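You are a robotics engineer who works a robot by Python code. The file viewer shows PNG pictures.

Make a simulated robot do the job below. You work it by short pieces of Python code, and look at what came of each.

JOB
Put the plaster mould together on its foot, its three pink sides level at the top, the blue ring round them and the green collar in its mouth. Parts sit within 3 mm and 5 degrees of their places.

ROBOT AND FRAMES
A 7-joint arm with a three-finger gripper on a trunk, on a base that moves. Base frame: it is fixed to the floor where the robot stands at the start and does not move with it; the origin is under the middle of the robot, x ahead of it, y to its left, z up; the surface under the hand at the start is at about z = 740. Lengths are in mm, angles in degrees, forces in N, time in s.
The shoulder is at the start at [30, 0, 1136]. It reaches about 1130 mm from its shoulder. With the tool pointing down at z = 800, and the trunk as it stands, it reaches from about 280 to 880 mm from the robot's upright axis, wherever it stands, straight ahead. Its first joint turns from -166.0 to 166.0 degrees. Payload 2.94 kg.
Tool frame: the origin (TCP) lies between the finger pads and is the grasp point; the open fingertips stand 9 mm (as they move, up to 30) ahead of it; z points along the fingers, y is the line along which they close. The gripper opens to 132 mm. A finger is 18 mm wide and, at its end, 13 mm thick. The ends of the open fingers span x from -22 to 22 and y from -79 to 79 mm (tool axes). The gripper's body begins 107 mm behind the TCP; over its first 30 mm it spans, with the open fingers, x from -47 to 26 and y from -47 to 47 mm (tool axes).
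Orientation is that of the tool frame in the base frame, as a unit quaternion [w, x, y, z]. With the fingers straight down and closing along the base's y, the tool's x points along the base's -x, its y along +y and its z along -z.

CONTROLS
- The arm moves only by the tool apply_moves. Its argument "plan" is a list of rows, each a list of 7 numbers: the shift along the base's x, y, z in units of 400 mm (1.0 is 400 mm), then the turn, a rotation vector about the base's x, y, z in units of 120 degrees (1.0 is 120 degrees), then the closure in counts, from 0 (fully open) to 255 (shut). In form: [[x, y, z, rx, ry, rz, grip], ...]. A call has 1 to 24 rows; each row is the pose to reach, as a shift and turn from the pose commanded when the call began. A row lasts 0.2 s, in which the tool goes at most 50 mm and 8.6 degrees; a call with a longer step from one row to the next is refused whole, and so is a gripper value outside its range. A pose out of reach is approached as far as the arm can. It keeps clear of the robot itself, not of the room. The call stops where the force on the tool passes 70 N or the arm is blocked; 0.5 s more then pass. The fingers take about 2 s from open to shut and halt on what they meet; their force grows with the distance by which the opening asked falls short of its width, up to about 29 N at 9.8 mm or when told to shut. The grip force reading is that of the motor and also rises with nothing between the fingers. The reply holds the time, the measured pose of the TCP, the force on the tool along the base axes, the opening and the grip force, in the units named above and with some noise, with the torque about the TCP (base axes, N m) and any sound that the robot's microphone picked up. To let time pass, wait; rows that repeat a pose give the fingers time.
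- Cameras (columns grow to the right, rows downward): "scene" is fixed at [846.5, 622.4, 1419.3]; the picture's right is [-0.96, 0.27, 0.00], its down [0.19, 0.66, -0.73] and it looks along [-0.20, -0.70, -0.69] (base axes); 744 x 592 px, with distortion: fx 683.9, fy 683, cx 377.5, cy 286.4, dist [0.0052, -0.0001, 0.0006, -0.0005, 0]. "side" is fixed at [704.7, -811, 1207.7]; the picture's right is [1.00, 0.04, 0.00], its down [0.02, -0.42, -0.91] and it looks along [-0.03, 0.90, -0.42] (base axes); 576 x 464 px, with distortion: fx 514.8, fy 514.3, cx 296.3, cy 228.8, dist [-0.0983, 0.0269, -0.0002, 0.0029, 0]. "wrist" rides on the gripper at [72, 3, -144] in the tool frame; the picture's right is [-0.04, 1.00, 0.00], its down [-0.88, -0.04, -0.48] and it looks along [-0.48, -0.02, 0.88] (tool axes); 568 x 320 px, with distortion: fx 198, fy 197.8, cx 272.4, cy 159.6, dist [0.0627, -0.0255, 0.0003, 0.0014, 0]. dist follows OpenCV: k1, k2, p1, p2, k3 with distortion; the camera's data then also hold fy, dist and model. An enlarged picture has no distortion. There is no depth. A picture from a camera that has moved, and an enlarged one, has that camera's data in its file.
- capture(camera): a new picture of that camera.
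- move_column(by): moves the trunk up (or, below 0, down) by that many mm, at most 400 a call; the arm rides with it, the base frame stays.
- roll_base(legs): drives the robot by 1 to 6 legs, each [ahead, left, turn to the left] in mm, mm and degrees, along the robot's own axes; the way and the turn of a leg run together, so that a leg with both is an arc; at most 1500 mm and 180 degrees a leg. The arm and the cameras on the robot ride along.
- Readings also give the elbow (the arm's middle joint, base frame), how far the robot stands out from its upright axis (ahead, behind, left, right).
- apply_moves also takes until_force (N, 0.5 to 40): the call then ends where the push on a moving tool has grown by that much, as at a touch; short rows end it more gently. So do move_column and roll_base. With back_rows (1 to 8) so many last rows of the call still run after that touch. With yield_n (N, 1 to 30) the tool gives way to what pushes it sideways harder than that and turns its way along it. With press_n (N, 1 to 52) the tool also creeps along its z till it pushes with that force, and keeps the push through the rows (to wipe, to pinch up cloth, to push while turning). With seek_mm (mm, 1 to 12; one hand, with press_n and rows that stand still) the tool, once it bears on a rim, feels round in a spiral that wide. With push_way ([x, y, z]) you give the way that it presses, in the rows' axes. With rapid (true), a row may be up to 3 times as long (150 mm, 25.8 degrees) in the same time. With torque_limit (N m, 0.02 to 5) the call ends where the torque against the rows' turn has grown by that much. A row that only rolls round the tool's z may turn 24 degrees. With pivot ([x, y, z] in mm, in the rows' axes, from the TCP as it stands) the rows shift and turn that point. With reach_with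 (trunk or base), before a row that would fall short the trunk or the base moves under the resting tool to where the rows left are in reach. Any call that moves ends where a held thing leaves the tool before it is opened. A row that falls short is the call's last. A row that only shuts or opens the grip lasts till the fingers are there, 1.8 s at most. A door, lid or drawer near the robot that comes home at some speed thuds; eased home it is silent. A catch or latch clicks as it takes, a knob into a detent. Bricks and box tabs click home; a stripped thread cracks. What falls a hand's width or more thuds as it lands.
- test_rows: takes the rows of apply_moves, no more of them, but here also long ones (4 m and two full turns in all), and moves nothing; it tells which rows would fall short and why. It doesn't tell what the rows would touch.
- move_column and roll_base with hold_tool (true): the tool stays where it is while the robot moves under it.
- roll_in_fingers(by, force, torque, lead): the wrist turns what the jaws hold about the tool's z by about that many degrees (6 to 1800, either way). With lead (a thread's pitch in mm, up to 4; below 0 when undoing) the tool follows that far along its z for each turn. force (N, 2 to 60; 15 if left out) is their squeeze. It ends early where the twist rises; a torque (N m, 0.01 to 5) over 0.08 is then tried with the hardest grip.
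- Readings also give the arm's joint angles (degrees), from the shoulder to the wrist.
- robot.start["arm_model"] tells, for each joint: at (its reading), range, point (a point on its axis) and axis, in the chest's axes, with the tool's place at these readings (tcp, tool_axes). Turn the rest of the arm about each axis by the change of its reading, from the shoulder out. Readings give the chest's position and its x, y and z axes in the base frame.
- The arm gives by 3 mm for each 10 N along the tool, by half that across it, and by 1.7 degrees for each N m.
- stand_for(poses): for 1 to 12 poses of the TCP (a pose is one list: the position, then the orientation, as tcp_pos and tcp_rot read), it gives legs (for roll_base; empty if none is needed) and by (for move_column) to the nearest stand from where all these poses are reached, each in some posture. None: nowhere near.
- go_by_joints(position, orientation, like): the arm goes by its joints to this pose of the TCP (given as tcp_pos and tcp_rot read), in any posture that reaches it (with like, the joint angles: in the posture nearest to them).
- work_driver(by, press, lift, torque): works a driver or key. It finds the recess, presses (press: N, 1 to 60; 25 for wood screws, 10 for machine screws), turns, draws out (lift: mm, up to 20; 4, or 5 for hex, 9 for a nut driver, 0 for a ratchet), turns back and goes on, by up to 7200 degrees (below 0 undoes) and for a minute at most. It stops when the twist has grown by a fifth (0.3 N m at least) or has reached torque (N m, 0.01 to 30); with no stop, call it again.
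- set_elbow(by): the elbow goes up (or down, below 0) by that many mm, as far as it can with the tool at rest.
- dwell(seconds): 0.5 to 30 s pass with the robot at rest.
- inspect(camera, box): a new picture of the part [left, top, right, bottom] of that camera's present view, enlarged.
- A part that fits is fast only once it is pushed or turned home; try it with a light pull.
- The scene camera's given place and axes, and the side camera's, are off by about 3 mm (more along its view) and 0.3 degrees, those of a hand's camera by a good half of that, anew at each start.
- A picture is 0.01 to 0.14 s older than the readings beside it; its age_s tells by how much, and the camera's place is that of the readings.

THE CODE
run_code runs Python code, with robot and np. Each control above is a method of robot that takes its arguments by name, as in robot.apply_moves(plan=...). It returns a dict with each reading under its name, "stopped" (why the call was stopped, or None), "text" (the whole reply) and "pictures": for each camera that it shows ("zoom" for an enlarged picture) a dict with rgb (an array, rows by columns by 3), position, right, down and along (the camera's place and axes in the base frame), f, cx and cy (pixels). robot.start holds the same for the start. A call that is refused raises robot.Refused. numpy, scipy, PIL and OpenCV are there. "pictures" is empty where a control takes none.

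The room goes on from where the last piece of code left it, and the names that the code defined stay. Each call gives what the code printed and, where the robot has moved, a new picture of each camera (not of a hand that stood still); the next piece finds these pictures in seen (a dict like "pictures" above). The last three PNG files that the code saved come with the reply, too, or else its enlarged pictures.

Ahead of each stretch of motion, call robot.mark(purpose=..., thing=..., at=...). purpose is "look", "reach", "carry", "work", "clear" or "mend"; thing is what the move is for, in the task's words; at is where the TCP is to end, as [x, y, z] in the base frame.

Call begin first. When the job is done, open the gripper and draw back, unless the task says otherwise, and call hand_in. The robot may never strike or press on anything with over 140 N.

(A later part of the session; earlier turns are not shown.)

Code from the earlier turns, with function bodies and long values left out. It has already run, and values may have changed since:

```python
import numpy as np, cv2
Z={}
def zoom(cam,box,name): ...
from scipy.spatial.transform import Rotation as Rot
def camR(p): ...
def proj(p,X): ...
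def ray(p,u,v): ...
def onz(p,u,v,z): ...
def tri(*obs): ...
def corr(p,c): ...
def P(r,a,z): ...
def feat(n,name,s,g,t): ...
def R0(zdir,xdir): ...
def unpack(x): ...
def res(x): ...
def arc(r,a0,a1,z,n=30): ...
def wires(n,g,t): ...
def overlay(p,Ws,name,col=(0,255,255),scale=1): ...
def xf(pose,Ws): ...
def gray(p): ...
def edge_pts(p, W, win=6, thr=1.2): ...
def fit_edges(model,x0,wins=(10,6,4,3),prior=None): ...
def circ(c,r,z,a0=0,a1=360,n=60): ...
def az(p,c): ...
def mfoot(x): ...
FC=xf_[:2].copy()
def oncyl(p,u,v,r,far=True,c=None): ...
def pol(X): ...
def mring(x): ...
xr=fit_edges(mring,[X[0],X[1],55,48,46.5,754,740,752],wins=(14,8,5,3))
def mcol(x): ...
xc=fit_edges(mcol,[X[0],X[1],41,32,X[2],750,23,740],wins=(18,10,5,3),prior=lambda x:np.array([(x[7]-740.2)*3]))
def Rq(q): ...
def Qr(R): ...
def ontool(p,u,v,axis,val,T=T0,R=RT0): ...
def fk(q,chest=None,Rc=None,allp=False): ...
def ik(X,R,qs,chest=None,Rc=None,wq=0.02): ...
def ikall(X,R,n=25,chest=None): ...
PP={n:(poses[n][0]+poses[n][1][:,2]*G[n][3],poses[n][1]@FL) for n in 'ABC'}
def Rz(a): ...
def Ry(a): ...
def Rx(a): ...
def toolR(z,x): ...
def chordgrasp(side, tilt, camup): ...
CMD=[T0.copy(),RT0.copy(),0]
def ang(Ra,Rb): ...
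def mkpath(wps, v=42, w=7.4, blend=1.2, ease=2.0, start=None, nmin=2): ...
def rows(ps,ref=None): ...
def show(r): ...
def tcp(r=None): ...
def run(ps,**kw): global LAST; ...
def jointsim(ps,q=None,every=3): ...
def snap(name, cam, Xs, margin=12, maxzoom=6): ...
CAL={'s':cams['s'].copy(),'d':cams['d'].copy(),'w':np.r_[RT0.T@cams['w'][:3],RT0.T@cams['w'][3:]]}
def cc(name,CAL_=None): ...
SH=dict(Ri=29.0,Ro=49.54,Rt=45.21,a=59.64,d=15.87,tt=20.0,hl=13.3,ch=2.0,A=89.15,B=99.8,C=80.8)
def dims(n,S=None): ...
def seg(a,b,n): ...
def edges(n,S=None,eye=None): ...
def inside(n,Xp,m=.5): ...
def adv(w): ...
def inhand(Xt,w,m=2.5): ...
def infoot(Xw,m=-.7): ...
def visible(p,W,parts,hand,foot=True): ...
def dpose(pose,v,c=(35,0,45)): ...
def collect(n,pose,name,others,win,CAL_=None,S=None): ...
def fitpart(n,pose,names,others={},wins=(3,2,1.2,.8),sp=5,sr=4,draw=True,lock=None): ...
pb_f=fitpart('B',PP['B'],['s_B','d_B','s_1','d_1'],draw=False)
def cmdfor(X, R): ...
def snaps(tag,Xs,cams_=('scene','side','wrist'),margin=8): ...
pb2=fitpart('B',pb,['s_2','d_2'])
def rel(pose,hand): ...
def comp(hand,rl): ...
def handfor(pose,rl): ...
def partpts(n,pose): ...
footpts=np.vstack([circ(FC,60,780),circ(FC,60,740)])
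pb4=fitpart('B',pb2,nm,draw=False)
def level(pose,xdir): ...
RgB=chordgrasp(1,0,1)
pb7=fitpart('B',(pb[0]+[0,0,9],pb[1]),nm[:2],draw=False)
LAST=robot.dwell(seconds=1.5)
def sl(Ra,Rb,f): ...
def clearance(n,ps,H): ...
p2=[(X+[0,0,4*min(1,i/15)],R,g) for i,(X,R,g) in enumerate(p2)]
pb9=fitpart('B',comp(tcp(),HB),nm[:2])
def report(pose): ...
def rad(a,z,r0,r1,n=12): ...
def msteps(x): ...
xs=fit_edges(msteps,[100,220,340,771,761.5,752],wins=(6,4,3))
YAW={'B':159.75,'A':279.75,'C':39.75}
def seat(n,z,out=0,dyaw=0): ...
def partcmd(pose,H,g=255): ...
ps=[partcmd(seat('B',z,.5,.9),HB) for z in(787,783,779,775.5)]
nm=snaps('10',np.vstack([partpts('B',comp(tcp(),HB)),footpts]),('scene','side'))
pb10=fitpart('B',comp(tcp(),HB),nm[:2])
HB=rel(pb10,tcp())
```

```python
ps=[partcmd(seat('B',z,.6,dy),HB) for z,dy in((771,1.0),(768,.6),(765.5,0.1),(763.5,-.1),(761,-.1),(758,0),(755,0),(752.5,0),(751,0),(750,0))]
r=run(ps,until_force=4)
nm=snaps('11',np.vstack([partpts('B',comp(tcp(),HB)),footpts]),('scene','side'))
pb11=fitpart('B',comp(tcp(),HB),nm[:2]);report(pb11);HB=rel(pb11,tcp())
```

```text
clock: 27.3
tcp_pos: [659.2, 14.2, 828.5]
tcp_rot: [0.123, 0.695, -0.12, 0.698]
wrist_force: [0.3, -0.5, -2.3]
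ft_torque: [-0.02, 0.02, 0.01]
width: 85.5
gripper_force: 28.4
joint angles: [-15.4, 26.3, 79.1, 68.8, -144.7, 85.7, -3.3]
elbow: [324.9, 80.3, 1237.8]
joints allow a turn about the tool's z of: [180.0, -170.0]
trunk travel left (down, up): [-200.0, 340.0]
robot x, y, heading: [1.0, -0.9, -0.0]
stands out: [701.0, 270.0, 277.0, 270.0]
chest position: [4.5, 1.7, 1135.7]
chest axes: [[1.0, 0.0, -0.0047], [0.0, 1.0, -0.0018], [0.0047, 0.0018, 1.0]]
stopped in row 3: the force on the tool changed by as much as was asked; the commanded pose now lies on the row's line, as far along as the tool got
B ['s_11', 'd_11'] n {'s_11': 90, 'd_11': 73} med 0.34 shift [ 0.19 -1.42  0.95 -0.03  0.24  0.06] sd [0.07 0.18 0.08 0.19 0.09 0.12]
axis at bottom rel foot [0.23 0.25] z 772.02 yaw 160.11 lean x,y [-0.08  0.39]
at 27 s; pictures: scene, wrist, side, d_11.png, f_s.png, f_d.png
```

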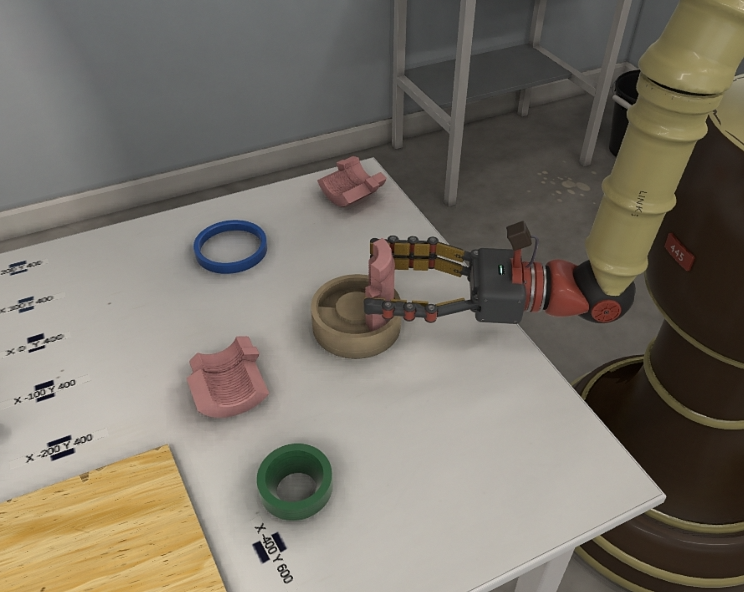

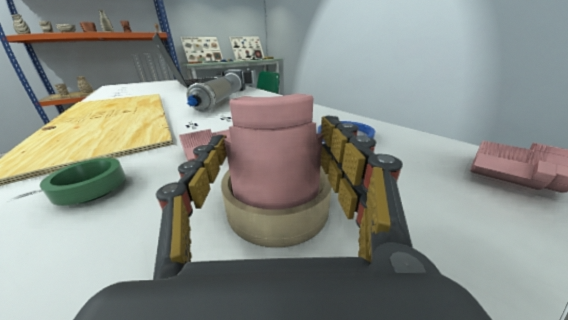

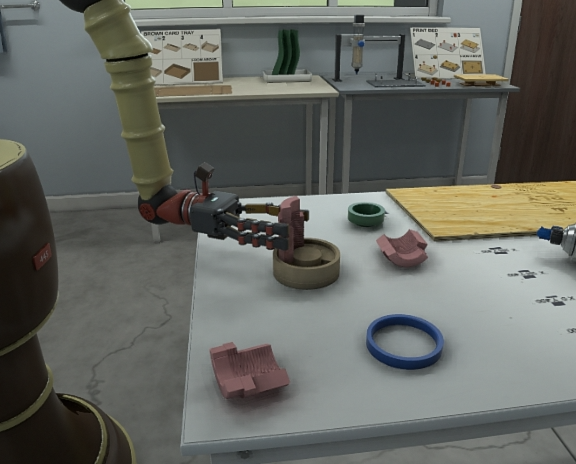

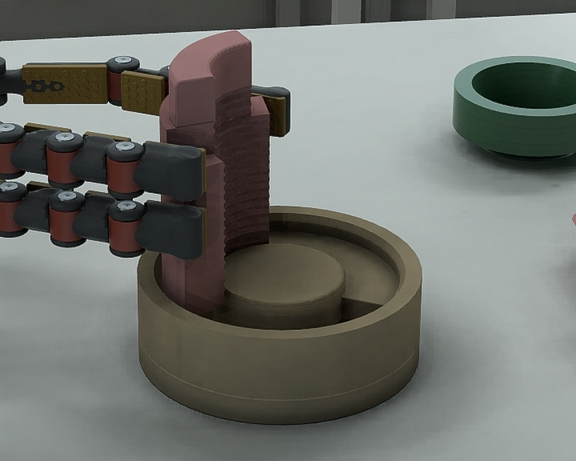

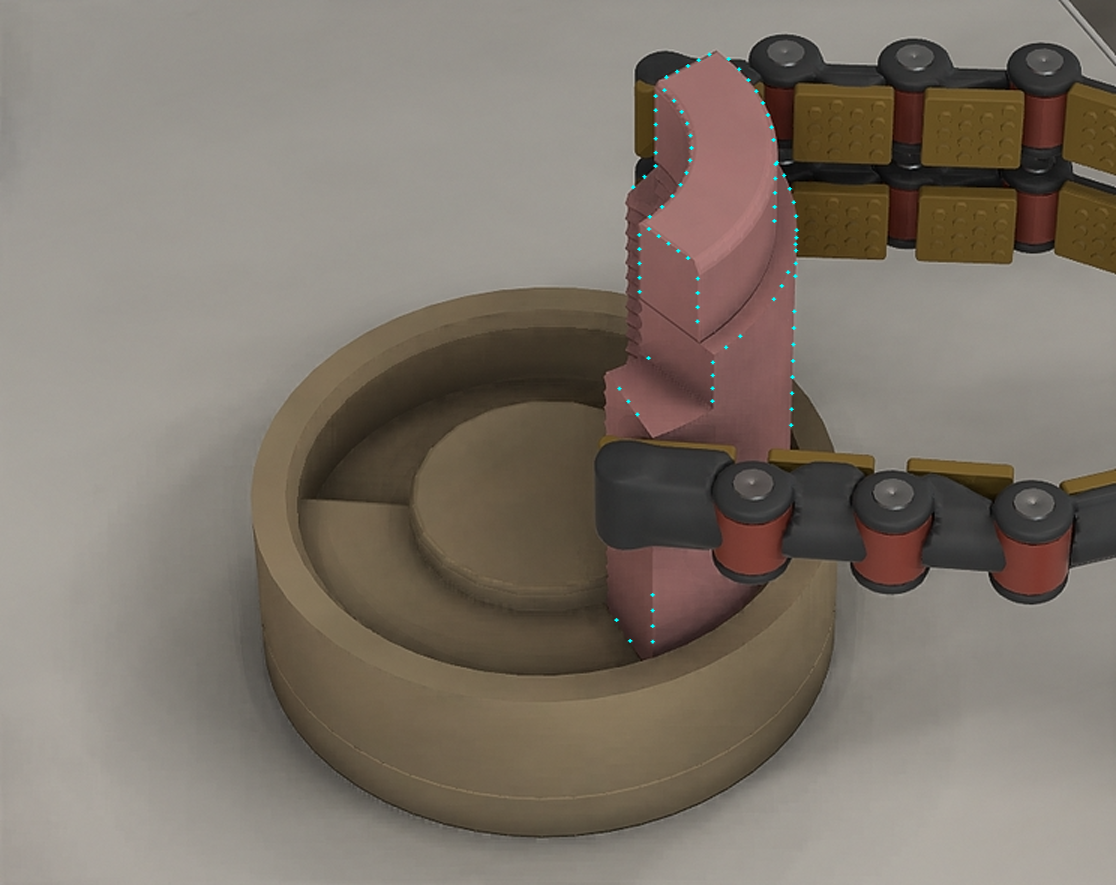

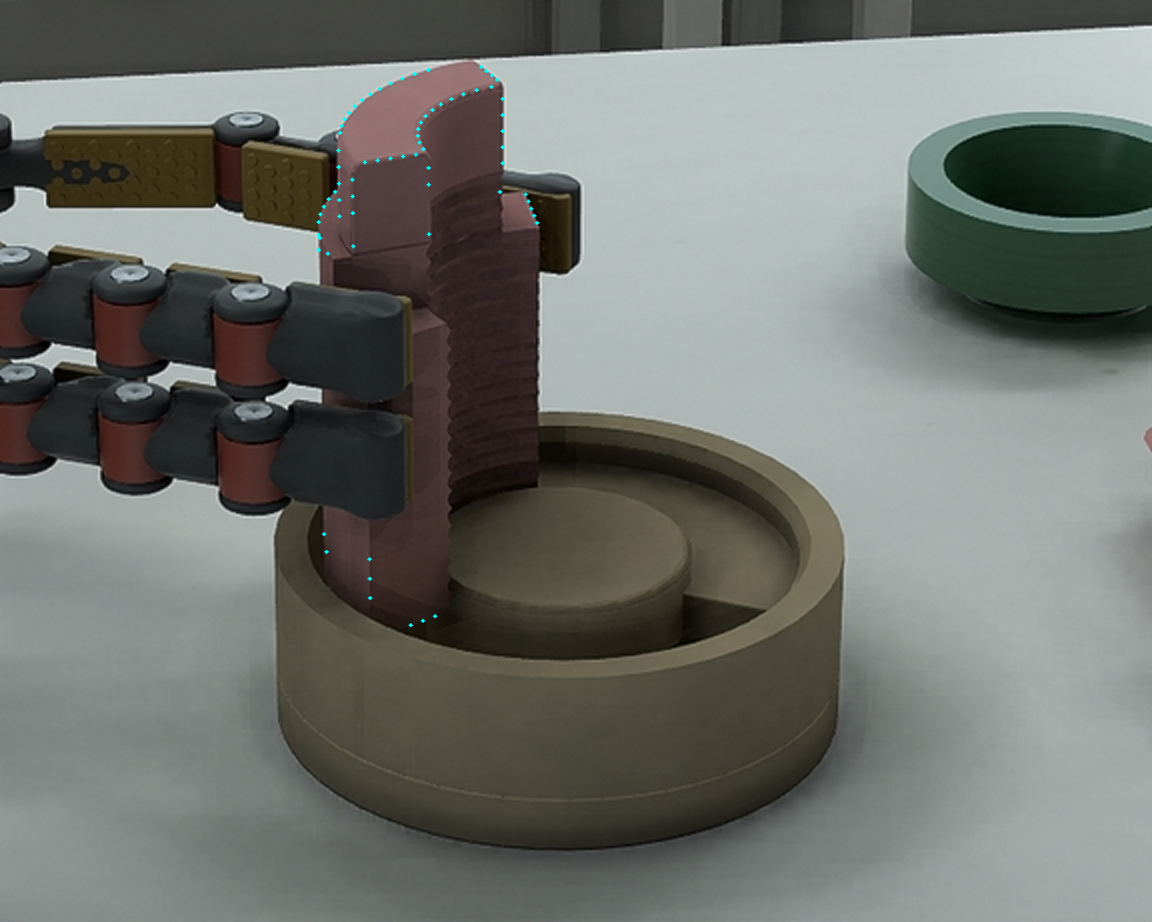

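```python
ps=[partcmd(seat('B',z,.6,dy),HB) for z,dy in((772.8,2.2),(771.5,2.2),(768,2.2),(765,2.2))]
r=run(ps,until_force=4)
nm=snaps('12',np.vstack([partpts('B',comp(tcp(),HB)),footpts]),('scene','side'))
pb12=fitpart('B',comp(tcp(),HB),nm[:2],draw=False);report(pb12);HB=rel(pb12,tcp())
def fitfoot(names,c0=None,parts={},a0=None):
    c=np.array(FC if c0 is None else c0,float)
    def model(x):
        M=[]
        for k in names:
            p=cc(k);a=az(p,c);hand=(*Z[k]['tcp'],Z[k]['w'])
            for W0,W in zip(*[[circ(u,59.83,780.28,n=90),circ(u,52.81,780.28,n=90),circ(u,59.83,740.19,a-65,a+65,40)] for u in(c,x)]):
                key=(k,len(M))
                if key not in vis: vis[key]=visible(p,W0,parts,hand,foot=False)
                idx=np.where(vis[key])[0];runs=np.split(idx,np.where(np.diff(idx)>1)[0]+1)
                M.append([(p,W[i]) for i in runs if len(i)>3])
        return sum(M,[])
    vis={};return fit_edges(model,c,wins=(10,5,3))
print('foot',fitfoot(nm,parts={'B':pb12}),FC)
```

```text
{'stopped': None, 'clock': 28.4, 'tcp_pos': [656.5, 11.1, 821.5], 'wrist_force': [0.1, -0.6, -2.3], 'ft_torque': [-0.01, -0.01, -0.03], 'width': 85.5, 'gripper_force': 27.8, 'joint angles': [-14.2, 26.9, 79.7, 68.6, -147.7, 86.4, -1.8]}
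off cmd [-1.5  -1.42 -0.13] [ 0.33 -0.2   0.05]
B ['s_12', 'd_12'] n {'s_12': 88, 'd_12': 69} med 0.31 shift [ 0.49  1.22  0.7  -0.01 -0.09 -0.02] sd [0.08 0.18 0.08 0.19 0.11 0.12]
axis at bottom rel foot [-1.3   0.35] z 765.67 yaw 161.98 lean x,y [-0.28 -0.32]
n 330 med 0.25
foot [697.67  -2.1 ] [697.74  -2.01]
at 28 s; pictures: scene, wrist, side, s_12.png, d_12.png
```

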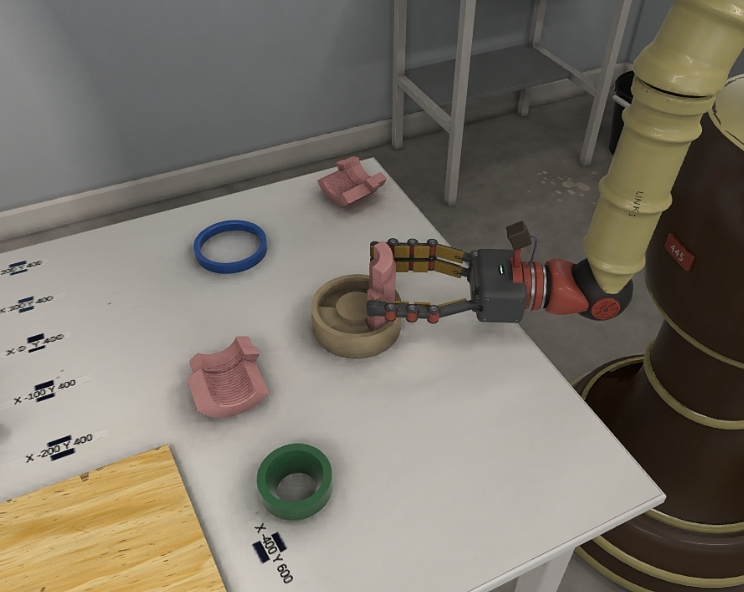

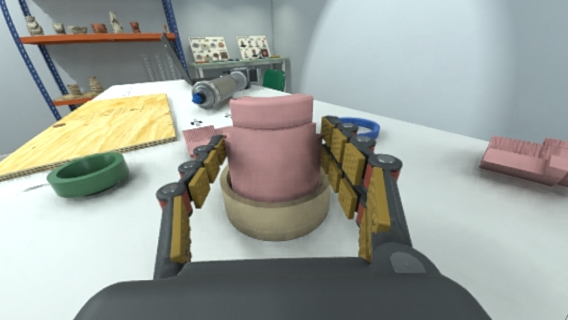

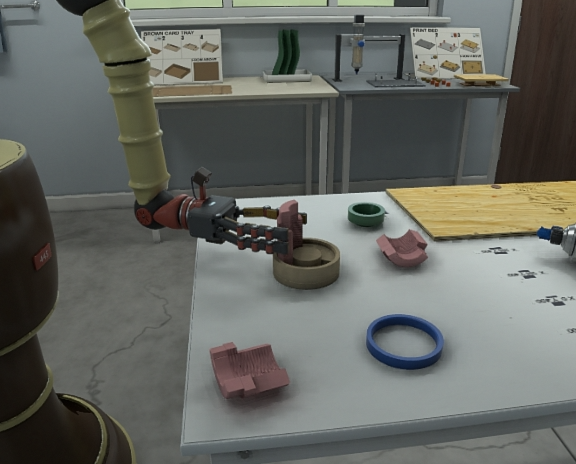

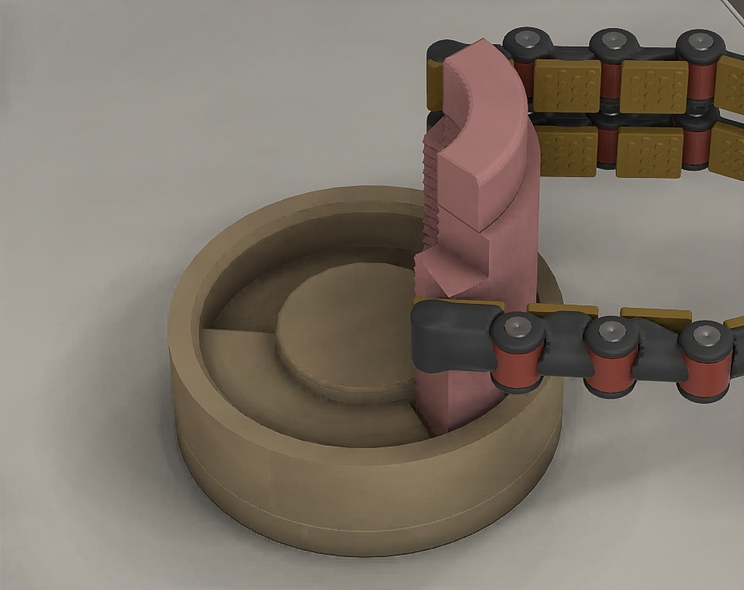

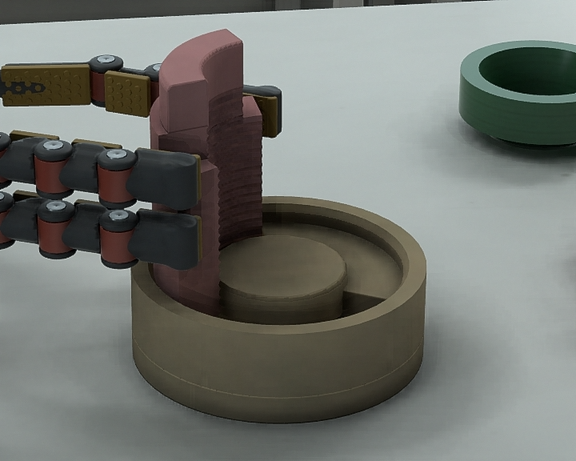

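```python
ps=[partcmd(seat('B',z,1.0,dy),HB) for z,dy in((765,0.3),(763.8,-.6),(762,-.6),(759,-.4),(756,0),(753.5,0),(752,0),(751,0),(750,0))]
r=run(ps,until_force=4)
nm=snaps('13',np.vstack([partpts('B',comp(tcp(),HB)),footpts]),('scene','side'))
pb13=fitpart('B',comp(tcp(),HB),nm[:2],draw=False);report(pb13);HB=rel(pb13,tcp())
print('foot',fitfoot(nm,parts={'B':pb13}),FC)
```

```text
clock: 30.9
tcp_pos: [657.9, 13.4, 808.2]
tcp_rot: [0.124, 0.696, -0.124, 0.696]
wrist_force: [-0.5, -1.1, -0.9]
ft_torque: [-0.01, -0.05, 0.01]
width: 85.5
gripper_force: 27.7
joint angles: [-15.8, 29.7, 78.8, 66.4, -143.9, 86.0, -2.8]
elbow: [328.1, 84.2, 1221.1]
joints allow a turn about the tool's z of: [180.0, -170.0]
trunk travel left (down, up): [-200.0, 340.0]
robot x, y, heading: [1.0, -0.9, -0.0]
stands out: [701.0, 270.0, 277.0, 270.0]
chest position: [4.5, 1.7, 1135.7]
chest axes: [[1.0, 0.0, -0.0046], [0.0, 1.0, -0.0018], [0.0046, 0.0018, 1.0]]
stopped in row 9: the force on the tool changed by as much as was asked; the commanded pose now lies on the row's line, as far along as the tool got
B ['s_13', 'd_13'] n {'s_13': 86, 'd_13': 68} med 0.37 shift [ 0.09 -0.21  0.13  0.05  0.23  0.01] sd [0.1  0.17 0.08 0.2  0.14 0.13]
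axis at bottom rel foot [-0.87  0.47] z 752.24 yaw 159.69 lean x,y [0.27 0.07]
n 317 med 0.24
foot [697.66  -2.08] [697.74  -2.01]
at 31 s; pictures: scene, wrist, side, s_13.png, d_13.png
```

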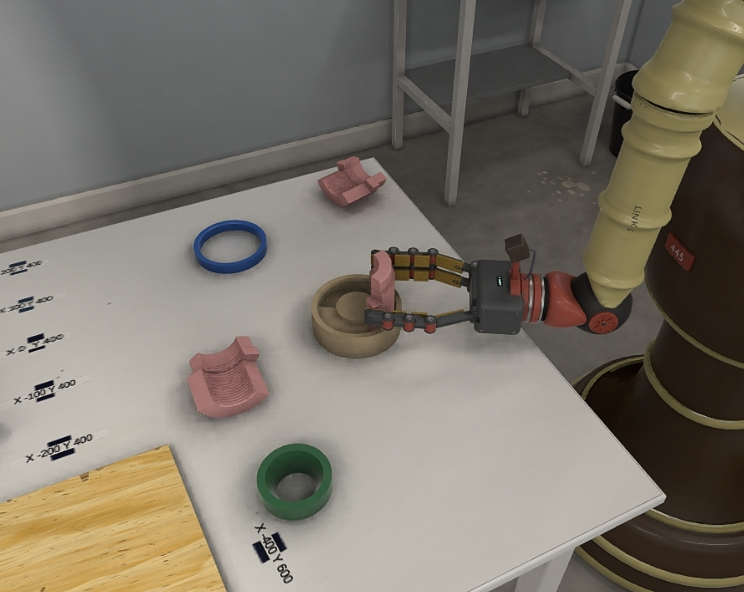

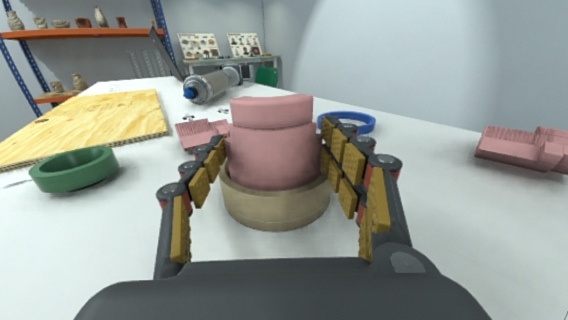

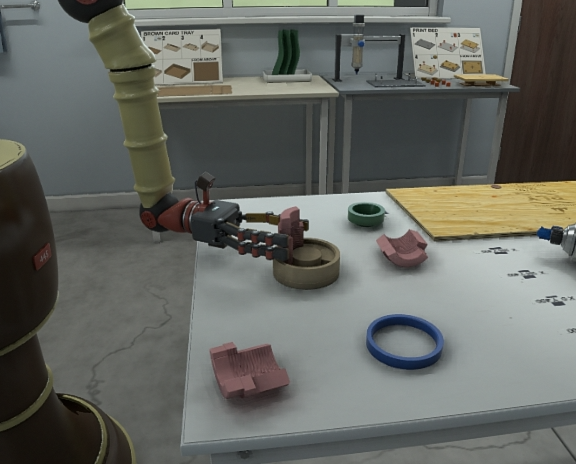

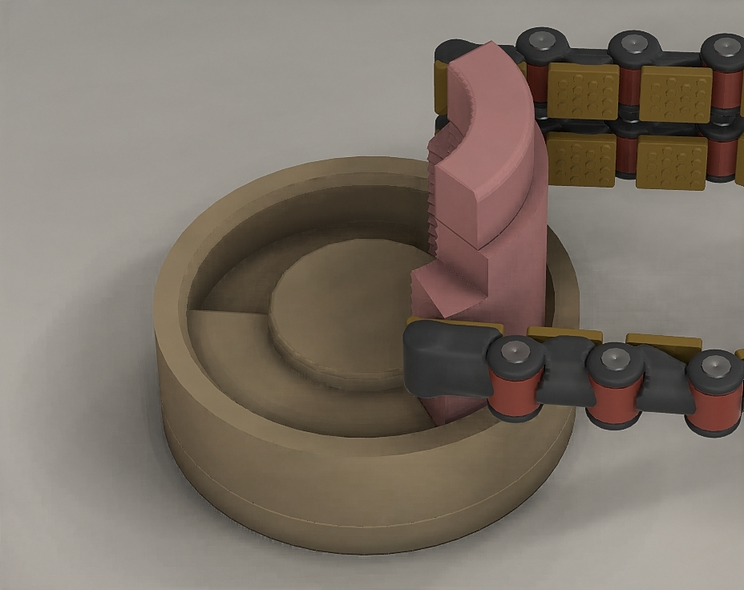

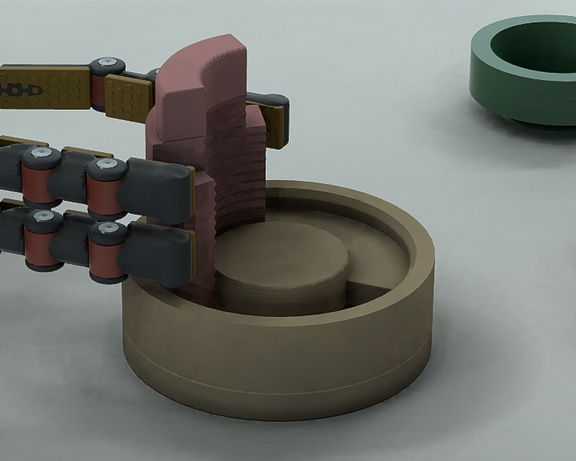

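```python
PLACED={'B':pb13}
data=[('w_1',pb_f,False),('w_2',pb2,True),('w_5',pb4,False),('w_7',pb7,True),('w_9',pb9,True)]
FW={}
for k,po,held in data:
    X,R=Z[k]['tcp'];ini=(po[0]+R@np.array([-2.2,0,0]),po[1])
    f=fitpart('B',ini,[k],draw=(k=='w_9'),wins=(2,1.5,1,.8));FW[k]=f
    c=np.array([35,0,45.]);print('   wrist-fixed in tool',R.T@(f[0]+f[1]@c-po[0]-po[1]@c),R.T@np.degrees(Rot.from_matrix(f[1]@po[1].T).as_rotvec()),'edge mid in tool',R.T@(f[0]+f[1]@np.array([25,0,55.])-X))
for n in 'AC':
    PP[n]=fitpart(n,PP[n],['s_'+n,'d_'+n],draw=False);print(PP[n][0],'\n',PP[n][1].round(3).tolist())
```

```text
B ['w_1'] n {'w_1': 140} med 0.25 shift [-0.3  -0.66  0.86  0.28 -0.78  0.07] sd [0.16 0.14 0.33 0.25 0.49 0.14]
   wrist-fixed in tool [-1.68  0.4  -0.91] [ 0.81 -0.14 -0.14] edge mid in tool [ 2.43 -1.45 81.81]
B ['w_2'] n {'w_2': 105} med 0.24 shift [-0.77  0.67  0.11  0.44 -0.74 -0.  ] sd [0.12 0.12 0.19 0.17 0.42 0.13]
   wrist-fixed in tool [-2.99  0.65 -0.04] [ 0.8  -0.31 -0.07] edge mid in tool [-3.11 -0.38 17.31]
B ['w_5'] n {'w_5': 81} med 0.27 shift [ 1.3   1.64  0.4  -0.76  5.78 -0.01] sd [0.33 0.16 0.27 0.26 0.77 0.17]
   wrist-fixed in tool [-3.53 -1.61 -0.4 ] [-5.81 -0.45  0.02] edge mid in tool [-1.87 -2.51 12.84]
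B ['w_7'] n {'w_7': 80} med 0.26 shift [-0.62 -0.6   0.27  0.45 -0.76  0.11] sd [0.14 0.1  0.26 0.25 0.54 0.13]
   wrist-fixed in tool [-1.74  0.73 -0.28] [ 0.83 -0.28 -0.11] edge mid in tool [-2.48 -0.38 15.05]
B ['w_9'] n {'w_9': 90} med 0.27 shift [-1.37  1.55  0.56  0.72  0.4  -1.05] sd [0.3  0.24 0.15 0.25 0.33 0.67]
   wrist-fixed in tool [-1.64 -1.06 -1.78] [-1.06 -0.6   0.56] edge mid in tool [-1.96 -0.49 14.83]
A ['s_A', 'd_A'] n {'s_A': 129, 'd_A': 102} med 0.84 shift [ 0.22 -0.44  0.02 -0.39 -0.58  0.1 ] sd [0.04 0.09 0.06 0.11 0.12 0.08]
[869.48 102.4  788.88] 
 [[0.157, 0.974, 0.166], [0.017, 0.165, -0.986], [-0.987, 0.158, 0.009]]
C ['s_C', 'd_C'] n {'s_C': 150, 'd_C': 141} med 0.9 shift [-0.31 -0.29  0.07 -0.26  0.39  0.04] sd [0.05 0.05 0.04 0.06 0.09 0.07]
[ 666.67 -280.74  789.49] 
 [[-0.004, 0.423, -0.906], [-0.002, -0.906, -0.423], [-1.0, -0.0, 0.005]]
at 31 s; pictures: f_w.png
```

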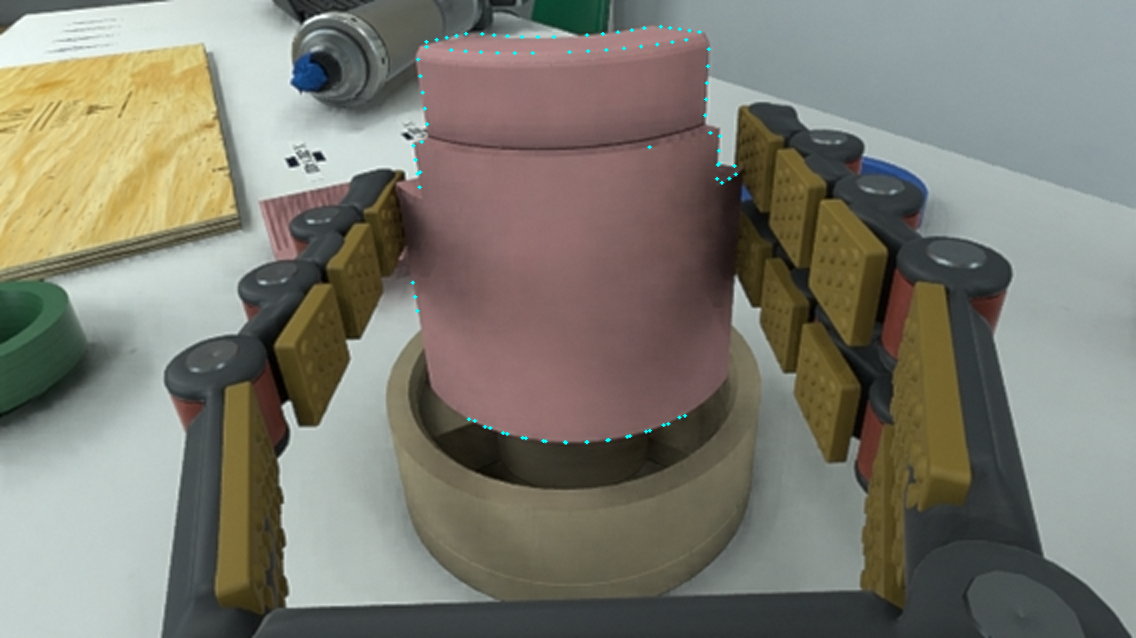

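```python
CAL['w'][:3]+=[2.0,0.4,0.5]
SH.update(A=89.6,B=99.8,C=80.3)
def cloud(n):
    Ri,Ro,Rt,a,ap,am,z1,z2,L,ch=dims(n);pts=[]
    for z0_,z1_,r1,a0,a1 in((ch,z1,Ro,-a,a),(z1,z2,Ro,am,ap),(z2,L,Rt,am,ap)):
        zs=np.linspace(z0_,z1_,int((z1_-z0_)*3))
        prof=np.vstack([arc(r1,a0,a1,0,120),arc(Ri,a0,a1,0,80),np.linspace(P(Ri,a0,0),P(r1,a0,0),20),np.linspace(P(Ri,a1,0),P(r1,a1,0),20)])
        pts.append((prof[None]+zs[:,None,None]*np.array([0,0,1.])).reshape(-1,3))
    return np.vstack(pts)
CL={n:cloud(n) for n in 'ABC'}
def contacts(n,tg,Rg,tip):
    Y=(CL[n]-tg)@Rg;out=[]
    for x0_,x1_,s in((4,22,1),(-22,-4,1),(-9,9,-1)):
        m=(Y[:,0]>x0_)&(Y[:,0]<x1_)&(Y[:,2]<tip)
        if not m.any(): out.append((np.zeros(3),np.zeros(3)));continue
        i=np.argmax(s*Y[m,1]);out.append((Y[m][i],CL[n][m][i]))
    return out
def skewgrasp(n,tilt,c,d,verbose=True):
    tip=25.8;best=None
    for sk in np.arange(-10,10,.25):
        Rg=Rx(sk)@chordgrasp(-1,tilt,1);tg=np.array([25.05,0,c])-Rg[:,2]*(tip-d)
        k=contacts(n,tg,Rg,tip);e=abs(k[0][0][1]-k[1][0][1])+abs(sk)*.001
        if best is None or e<best[0]:best=(e,sk,Rg,tg,k)
    e,sk,Rg,tg,k=best;yp=max(k[0][0][1],k[1][0][1]);w=yp-k[2][0][1];tg=tg+Rg[:,1]*(yp+k[2][0][1])/2
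    fin=np.array([[x,y,z] for x,ys in((22,1),(-22,1),(9,-1),(-9,-1)) for y,z in((ys*w/2,tip),(ys*(w/2+9),tip),(ys*(w/2+13),tip-5))])
    body=np.array([[-47,y,z] for y in(-25,25) for z in(-107,-150)]+[[-30,y,-107] for y in(-47,47)])
    F=tg+fin@Rg.T;Bd=tg+body@Rg.T
    if verbose:
        print(n,'tilt',tilt,'c',c,'skew',sk,'w',round(w,1),'tcp',tg)
        for a,b in k:print('   contact tool x %.1f depth %.1f'%(a[0],tip-a[2]),'part',b)
        print('   table gap lying',((PP[n][0]+F@PP[n][1].T)[:,2].min()-740.2).round(1),'standing: fingers',F[:,2].min().round(1),'body',Bd[:,2].min().round(1))
    return tg,Rg,w
for a in(('A',15,38,10),('A',12,41,11),('C',15,30,14),('C',18,29,14)): skewgrasp(*a)
```

```text
A tilt 15 c 38 skew 6.5 w 89.6 tcp [ 9.79 -1.23 41.98]
   contact tool x 19.5 depth 28.3 part [ 12.4  -47.96  56.3 ]
   contact tool x -21.8 depth 4.2 part [ 25.04 -42.75  10.43]
   contact tool x 8.7 depth 12.3 part [25.04 42.75 51.92]
   table gap lying 0.4 standing: fingers 8.1 body 21.6
A tilt 12 c 41 skew 7.0 w 90.0 tcp [10.57 -1.2  43.95]
   contact tool x 17.9 depth 27.8 part [ 12.4  -47.96  56.3 ]
   contact tool x -22.0 depth 6.3 part [ 25.04 -42.75  13.13]
   contact tool x 8.8 depth 12.9 part [25.04 42.75 55.29]
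   table gap lying 0.3 standing: fingers 10.7 body 17.4
C tilt 15 c 30 skew 6.75 w 95.5 tcp [13.65  1.67 33.27]
   contact tool x 18.5 depth 32.1 part [ 12.4  -47.96  47.  ]
   contact tool x -21.7 depth 8.2 part [ 25.04 -42.75   2.34]
   contact tool x 8.9 depth 29.5 part [12.4  47.96 48.4 ]
   table gap lying 5.2 standing: fingers -1.1 body 12.8
C tilt 18 c 29 skew 6.5 w 95.4 tcp [13.83  1.67 32.86]
   contact tool x 18.3 depth 33.2 part [ 12.4  -47.96  47.  ]
   contact tool x -20.9 depth 7.2 part [ 25.04 -42.75   2.  ]
   contact tool x 8.9 depth 30.2 part [12.4  47.96 48.05]
   table gap lying 4.3 standing: fingers -2.3 body 18.5
at 31 s; pictures: none, as the robot has not moved
```

```python
def boxpts(xs,ys,zs,n=4): return np.array(np.meshgrid(np.linspace(*xs,n),np.linspace(*ys,n),np.linspace(*zs,n))).reshape(3,-1).T
def handpts(w):
    tip=9+adv(w);h=w/2
    ball=np.array([[np.cos(a)*np.cos(b),np.sin(a)*np.cos(b),np.sin(b)] for a in np.arange(0,6.28,.52) for b in np.arange(-1.57,1.6,.52)])
    return dict(fing=np.vstack([boxpts((-22,22),(h,h+13),(tip-22,tip)),boxpts((-9,9),(-h-13,-h),(tip-22,tip)),boxpts((-24,24),(h,h+23),(tip-92,tip-22)),boxpts((-11,11),(-h-23,-h),(tip-92,tip-22))]),
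      body=np.vstack([boxpts((-47,30),(-48,48),(-165,-104)),boxpts((-45,45),(-45,45),(-230,-165))]),cam=boxpts((45,98),(-28,28),(-180,-122)),ball=ball*58+[0,0,-268])
EN=np.array([.985,.170]);E0=np.array([564.,-399.])
def gaps(W,obst):
    inn=(W[:,:2]-E0)@EN;out={'table':np.hypot(np.maximum(-inn,0),np.maximum(W[:,2]-740.2,0)).min()}
    for k,(c,rr,zt) in obst.items(): out[k]=np.hypot(np.maximum(np.hypot(*(W[:,:2]-c[:2]).T)-rr,0),np.maximum(W[:,2]-zt,0)).min()
    return out
OB={'foot':(FC,60,780.3),'mould':(FC,51,852),'collar':(xc[:2],40,771),'ring':(xr[:2],54.3,756.5),'C':(np.array([630,-298.]),62,783),'A':(np.array([877,58.]),62,783)}
def check(ps,skip=(),held=None,every=1,thr=25):
    for i,(X,R,g) in enumerate(ps):
        w=132-g*.52 if held is None else held[2];HP=handpts(w);W={k:X+v@R.T for k,v in HP.items()}
        if held: W['part']=partpts(held[0],comp((X,R),held[1]))
        s=[f'{a}-{b}:{d:.0f}' for a,v in W.items() for b,d in gaps(v,{k:o for k,o in OB.items() if k not in skip}).items() if d<thr]
        if s:print(i,X.round(0),s)
def jointR(qa,qb,f): return fk(np.array(qa)*(1-f)+np.array(qb)*f)[1]
RgA=chordgrasp(-1,0,-1);tgA=np.array([11.9,0,36.]);pa=PP['A'];gA=(pa[0]+pa[1]@tgA,pa[1]@RgA);print(gA[0],ikall(*gA))
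qa=np.array(LAST['joint angles']);qb,_=ik(gA[0]-gA[1][:,2]*70,gA[1],[-4,45,20,60,0,40,85]);print(qb)
Ra,Rb=CMD[1],gA[1];Ea=Ra@jointR(qa,qb,0).T;Eb=Rb@jointR(qa,qb,1).T
def Rj(f): return sl(Ea,Eb,f)@jointR(qa,qb,f)
top=CMD[0]+[-8,3,85];pre=gA[0]-gA[1][:,2]*62
wps=[(CMD[0]+[-6,2,50],Ra,52,.5)]
for f in np.linspace(.06,1,12):
    X=top*(1-f)+(pre+[0,0,25])*f+[0,0,55*np.sin(np.pi*f)];wps.append((X,Rj(f),52))
wps.append((pre,Rb,52,.4))
p3=mkpath(wps,w=13.5,v=45,start=(CMD[0],CMD[1],52));print(len(p3));q=jointsim(p3,None,2);check(p3)
print(max(ang(a[1],b[1]) for a,b in zip(p3,p3[1:])),ang(p3[-1][1],Ra))
```

```text
[877.32  67.1  777.46] [array([-4., 68., 10., 43.,  0., 49., 85.])]
[-4.42 58.91 13.52 47.12  0.37 51.35 84.63]
24
0 [657.  14. 813.] [ -16.   30.   79.   66. -144.   86.   -3.] dq 0 err 0.0
2 [655.  15. 848.] [ -16.   24.   78.   71. -142.   85.   -3.] dq 4 err 0.0
4 [669.  20. 900.] [ -22.   20.   75.   70. -124.   81.   -1.] dq 11 err 0.0
6 [695.  27. 920.] [ -25.   25.   68.   59. -101.   80.    3.] dq 11 err 0.0
8 [720.  32. 930.] [-25.  33.  60.  48. -83.  82.   8.] dq 9 err 0.0
10 [745.  38. 933.] [-23.  41.  51.  36. -67.  85.  16.] dq 7 err 0.0
12 [769.  44. 931.] [-20.  49.  43.  26. -54.  88.  26.] dq 7 err 0.0
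14 [793.  49. 922.] [-17.  55.  37.  18. -40.  89.  39.] dq 7 err 0.0
16 [816.  54. 907.] [-13.  58.  34.  13. -27.  86.  54.] dq 8 err 0.0
18 [840.  60. 888.] [ -9.  56.  37.  10. -15.  78.  69.] dq 8 err 0.0
20 [862.  65. 866.] [-5. 52. 44.  9. -3. 67. 82.] dq 6 err 0.0
22 [868.  66. 842.] [-4. 53. 47.  9.  0. 63. 85.] dq 1 err 0.0
23 [868.  66. 839.] [-4. 53. 47.  9.  0. 63. 85.] dq 0 err 0.0
0 [657.  14. 813.] ['fing-foot:10', 'fing-mould:5']
1 [656.  14. 825.] ['fing-foot:23', 'fing-mould:6']
2 [655.  15. 848.] ['fing-mould:7']
3 [659.  17. 876.] ['fing-mould:4']
4 [669.  20. 900.] ['fing-mould:14']
5 [681.  24. 913.] ['fing-mould:15']
6 [695.  27. 920.] ['fing-mould:9']
7 [707.  29. 925.] ['fing-mould:8']
8 [720.  32. 930.] ['fing-mould:7']
9 [733.  35. 932.] ['fing-mould:7']
10 [745.  38. 933.] ['fing-mould:13']
11 [757.  41. 933.] ['fing-mould:18']
13.22726103758715 132.80874047267065
at 31 s; pictures: none, as the robot has not moved
```

```python
top=CMD[0]+[-10,4,105]
wps=[(CMD[0]+[-12,4,60],Ra,52,.6)]
for f in np.linspace(.06,1,12):
    X=top*(1-f)+(pre+[0,0,25])*f+[0,0,75*np.sin(np.pi*f)];wps.append((X,Rj(f),52))
wps.append((pre,Rb,52,.4))
p3=mkpath(wps,w=13.7,v=48,start=(CMD[0],CMD[1],52));print(len(p3));check(p3)
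tr=robot.test_rows(plan=rows(p3))['text'];print(tr)
if len(p3)<=24 and 'every row' in tr:
    robot.mark(purpose='clear',thing='longest pink side',at=[float(a) for a in top])
    r=run([(CMD[0],CMD[1],52)])
    robot.mark(purpose='reach',thing='middle-length pink side',at=[float(a) for a in gA[0]])
    r=run(p3,rapid=True)
    X,R=tcp();tips=X+np.array([[22,60,30],[-22,60,30],[9,-60,30],[-9,-60,30],[22,60,-10],[9,-60,-10]])@R.T
    nm=snaps('14',np.vstack([partpts('A',pa),tips]))
    paw=fitpart('A',pa,['w_14'])
```

```text
23
0 [657.  14. 814.] ['fing-foot:12', 'fing-mould:6']
1 [653.  15. 832.] ['fing-mould:7']
2 [651.  17. 861.] ['fing-mould:9']
3 [655.  19. 896.] ['fing-mould:19']
would fall short: row 17, 18, 19, 20, 21, 22, 23 (row 17: joint 3, 5 at its end (1 is at the shoulder); short by 7.0 mm and 144.0 degrees; another posture of the arm reaches the last pose; with reach_with the robot looks for a place from which the rows are in reach)
at 31 s; pictures: scene, wrist, side
```

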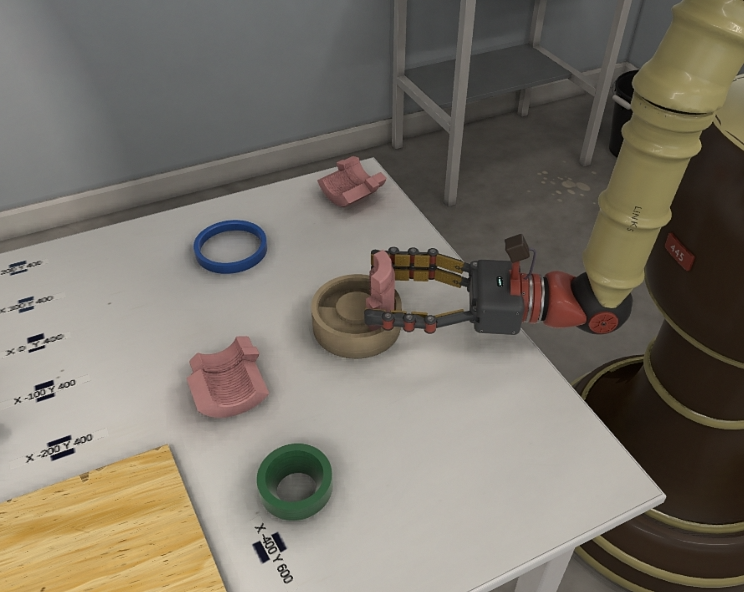

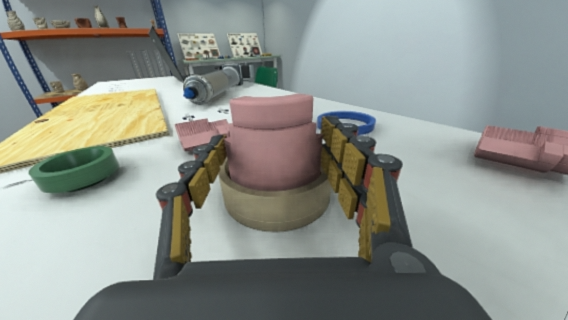

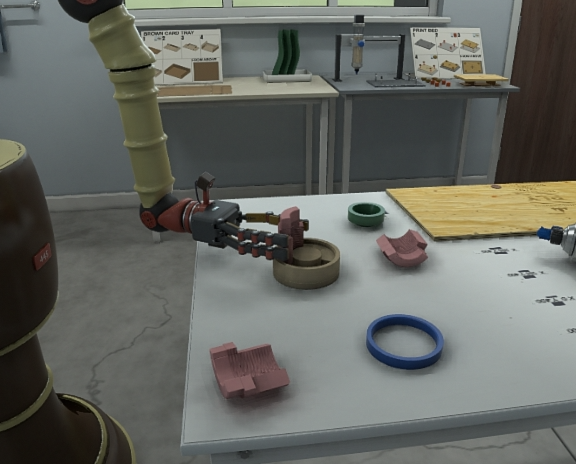

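```python
def rows(ps,ref=None):
    ref=ref or CMD;out=[];prev=np.zeros(3)
    for X,R,g in ps:
        v=np.degrees(Rot.from_matrix(R@ref[1].T).as_rotvec());n=np.linalg.norm(v)
        if n>1e-6:
            v2=v*(n-360)/n
            if np.linalg.norm(v2-prev)<np.linalg.norm(v-prev):v=v2
        prev=v;out.append([float(a) for a in np.r_[(X-ref[0])/400,v/120]]+[int(g)])
    return out
rw=np.array(rows(p3));print(np.linalg.norm(np.diff(rw[:,3:6],axis=0),axis=1)*120,np.abs(rw[:,3:6]).max())
tr=robot.test_rows(plan=rows(p3))['text'];print(tr)
if len(p3)<=24 and 'every row' in tr:
    robot.mark(purpose='clear',thing='longest pink side',at=[float(a) for a in top])
    r=run([(CMD[0],CMD[1],52)])
    robot.mark(purpose='reach',thing='middle-length pink side',at=[float(a) for a in gA[0]])
    r=run(p3,rapid=True)
    X,R=tcp();tips=X+np.array([[22,60,30],[-22,60,30],[9,-60,30],[-9,-60,30],[22,60,-10],[9,-60,-10]])@R.T
    nm=snaps('14',np.vstack([partpts('A',pa),tips]))
    paw=fitpart('A',pa,['w_14'])
```

```text
[ 0.    1.55  5.99 11.15 13.24 13.41 13.7  13.7  13.71 13.73 13.47 13.76 13.78 13.8  13.83 13.6  13.97 14.14 12.78  7.09  1.49  0.  ] 1.196056667108798
every row is in reach
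{'stopped': None, 'clock': 31.8, 'tcp_pos': [657.5, 13.6, 808.5], 'wrist_force': [0.1, 0.0, -0.5], 'ft_torque': [-0.02, 0.0, 0.02], 'width': 104.7, 'gripper_force': 0.1, 'joint angles': [-15.8, 29.6, 78.8, 66.5, -143.8, 85.9, -2.9]}
off cmd [-0.4  0.2  0.3] [0.04 0.24 0.01]
{'stopped': None, 'clock': 37.2, 'tcp_pos': [866.9, 65.4, 837.8], 'wrist_force': [-0.3, -0.3, -0.2], 'ft_torque': [0.01, -0.03, 0.01], 'width': 104.7, 'gripper_force': 0.1, 'joint angles': [-4.3, 49.8, 46.1, 14.9, 0.3, 59.7, 84.7]}
off cmd [-0.68 -0.64 -0.88] [-0.14 -0.08 -0.09]
A ['w_14'] n {'w_14': 127} med 0.44 shift [-2.2   3.5   0.09  0.55  0.34  0.06] sd [0.09 0.09 0.26 0.28 0.49 0.16]
at 37 s; pictures: scene, wrist, side, d_14.png, w_14.png, f_w.png
```

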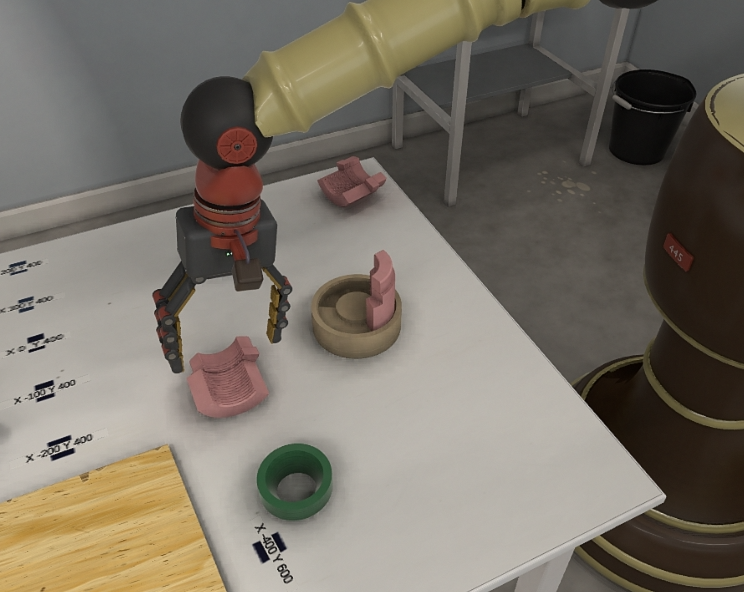

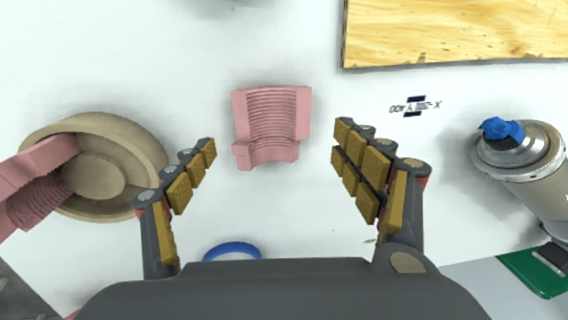

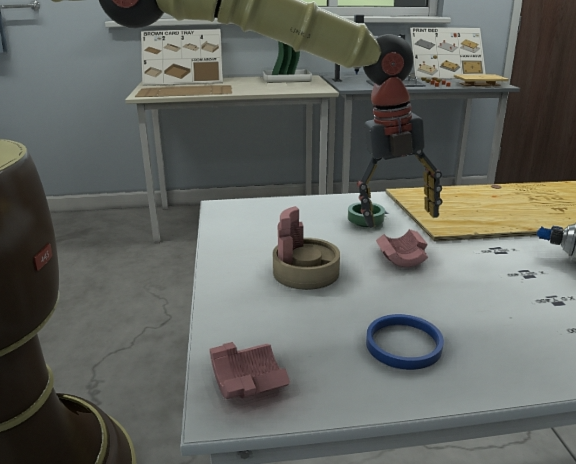

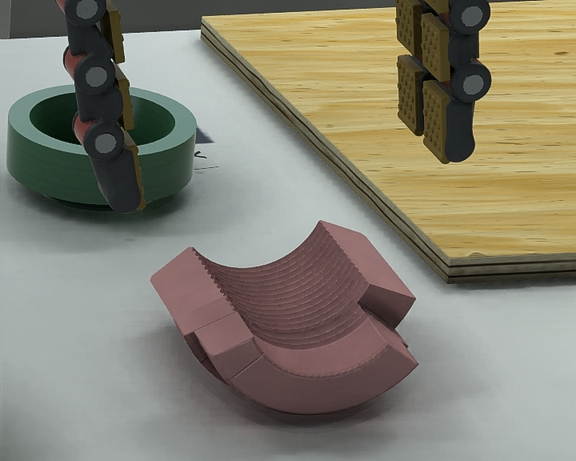

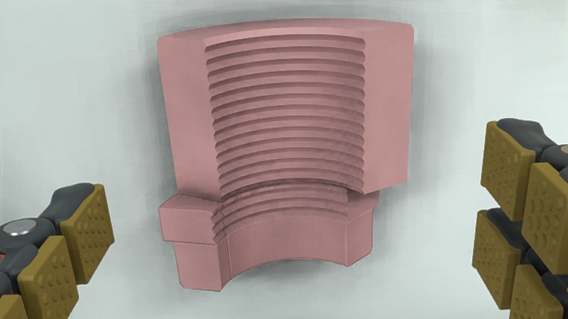

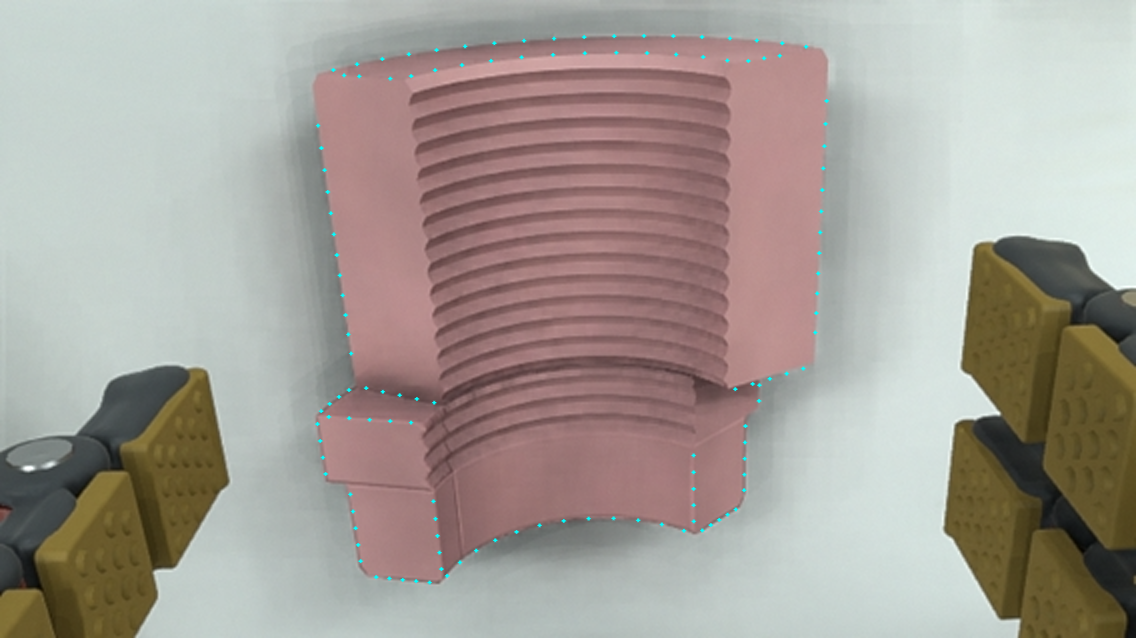

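```python
CAL['w'][0]-=1.75
paw=fitpart('A',paw,['w_14'],draw=False)
paw=(paw[0]+paw[1]@[25,0,40]-pa[1]@[25,0,40],pa[1])
gA=(paw[0]+paw[1]@tgA,paw[1]@RgA);print(gA[0])
Xc,Rc_=cmdfor(*gA)
r=run(mkpath([(Xc-gA[1][:,2]*10,Rc_,64,.5),(Xc,Rc_,70,.15)],blend=.8))
X,R=tcp();tips=X+np.array([[22,60,30],[-22,60,30],[9,-60,30],[-9,-60,30],[22,60,-10],[9,-60,-10]])@R.T
nm=snaps('15',np.vstack([partpts('A',pa),tips]))
def inhandinfo(n,pose,hand,c=(25.05,0,36)):
    H=rel(pose,hand);print('tcp in part',-H[1].T@H[0],'ref pt in tool',H[0]+H[1]@np.array(c));return H
paw2=fitpart('A',paw,['w_15']);H=inhandinfo('A',paw2,tcp());print(np.degrees(Rot.from_matrix(H[1]@RgA).as_rotvec()))
paf=fitpart('A',pa,['s_15','d_15'],draw=False);H=inhandinfo('A',paf,tcp());print(np.degrees(Rot.from_matrix(H[1]@RgA).as_rotvec()))
```

```text
A ['w_14'] n {'w_14': 127} med 0.48 shift [ 0.29 -1.72  0.03 -0.08 -0.06  0.03] sd [0.09 0.09 0.26 0.34 0.48 0.16]
[875.45  68.8  777.62]
{'stopped': None, 'clock': 38.9, 'tcp_pos': [876.3, 68.1, 777.0], 'wrist_force': [-0.4, -0.5, -0.2], 'ft_torque': [0.0, 0.03, 0.0], 'width': 95.8, 'gripper_force': 0.1, 'joint angles': [-4.5, 58.4, 40.6, 14.7, 0.4, 56.9, 84.8]}
off cmd [ 0.17 -1.34 -1.5 ] [-0.05  0.09 -0.16]
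A ['w_15'] n {'w_15': 112} med 0.26 shift [ 0.71  0.22 -2.04  0.67  0.52  0.08] sd [0.07 0.09 0.18 0.21 0.36 0.14]
tcp in part [10.62  0.03 36.63] ref pt in tool [ 0.79 -0.09 14.42]
[ 0.24  0.65 -0.05]
A ['s_15', 'd_15'] n {'s_15': 93, 'd_15': 92} med 0.69 shift [-0.11  0.67 -0.21  0.4   0.15  0.26] sd [0.06 0.1  0.06 0.11 0.12 0.11]
tcp in part [12.09 -0.87 35.34] ref pt in tool [-0.58  0.89 12.96]
[-0.09  0.35 -0.27]
at 39 s; pictures: scene, wrist, side, d_15.png, w_15.png, f_w.png
```

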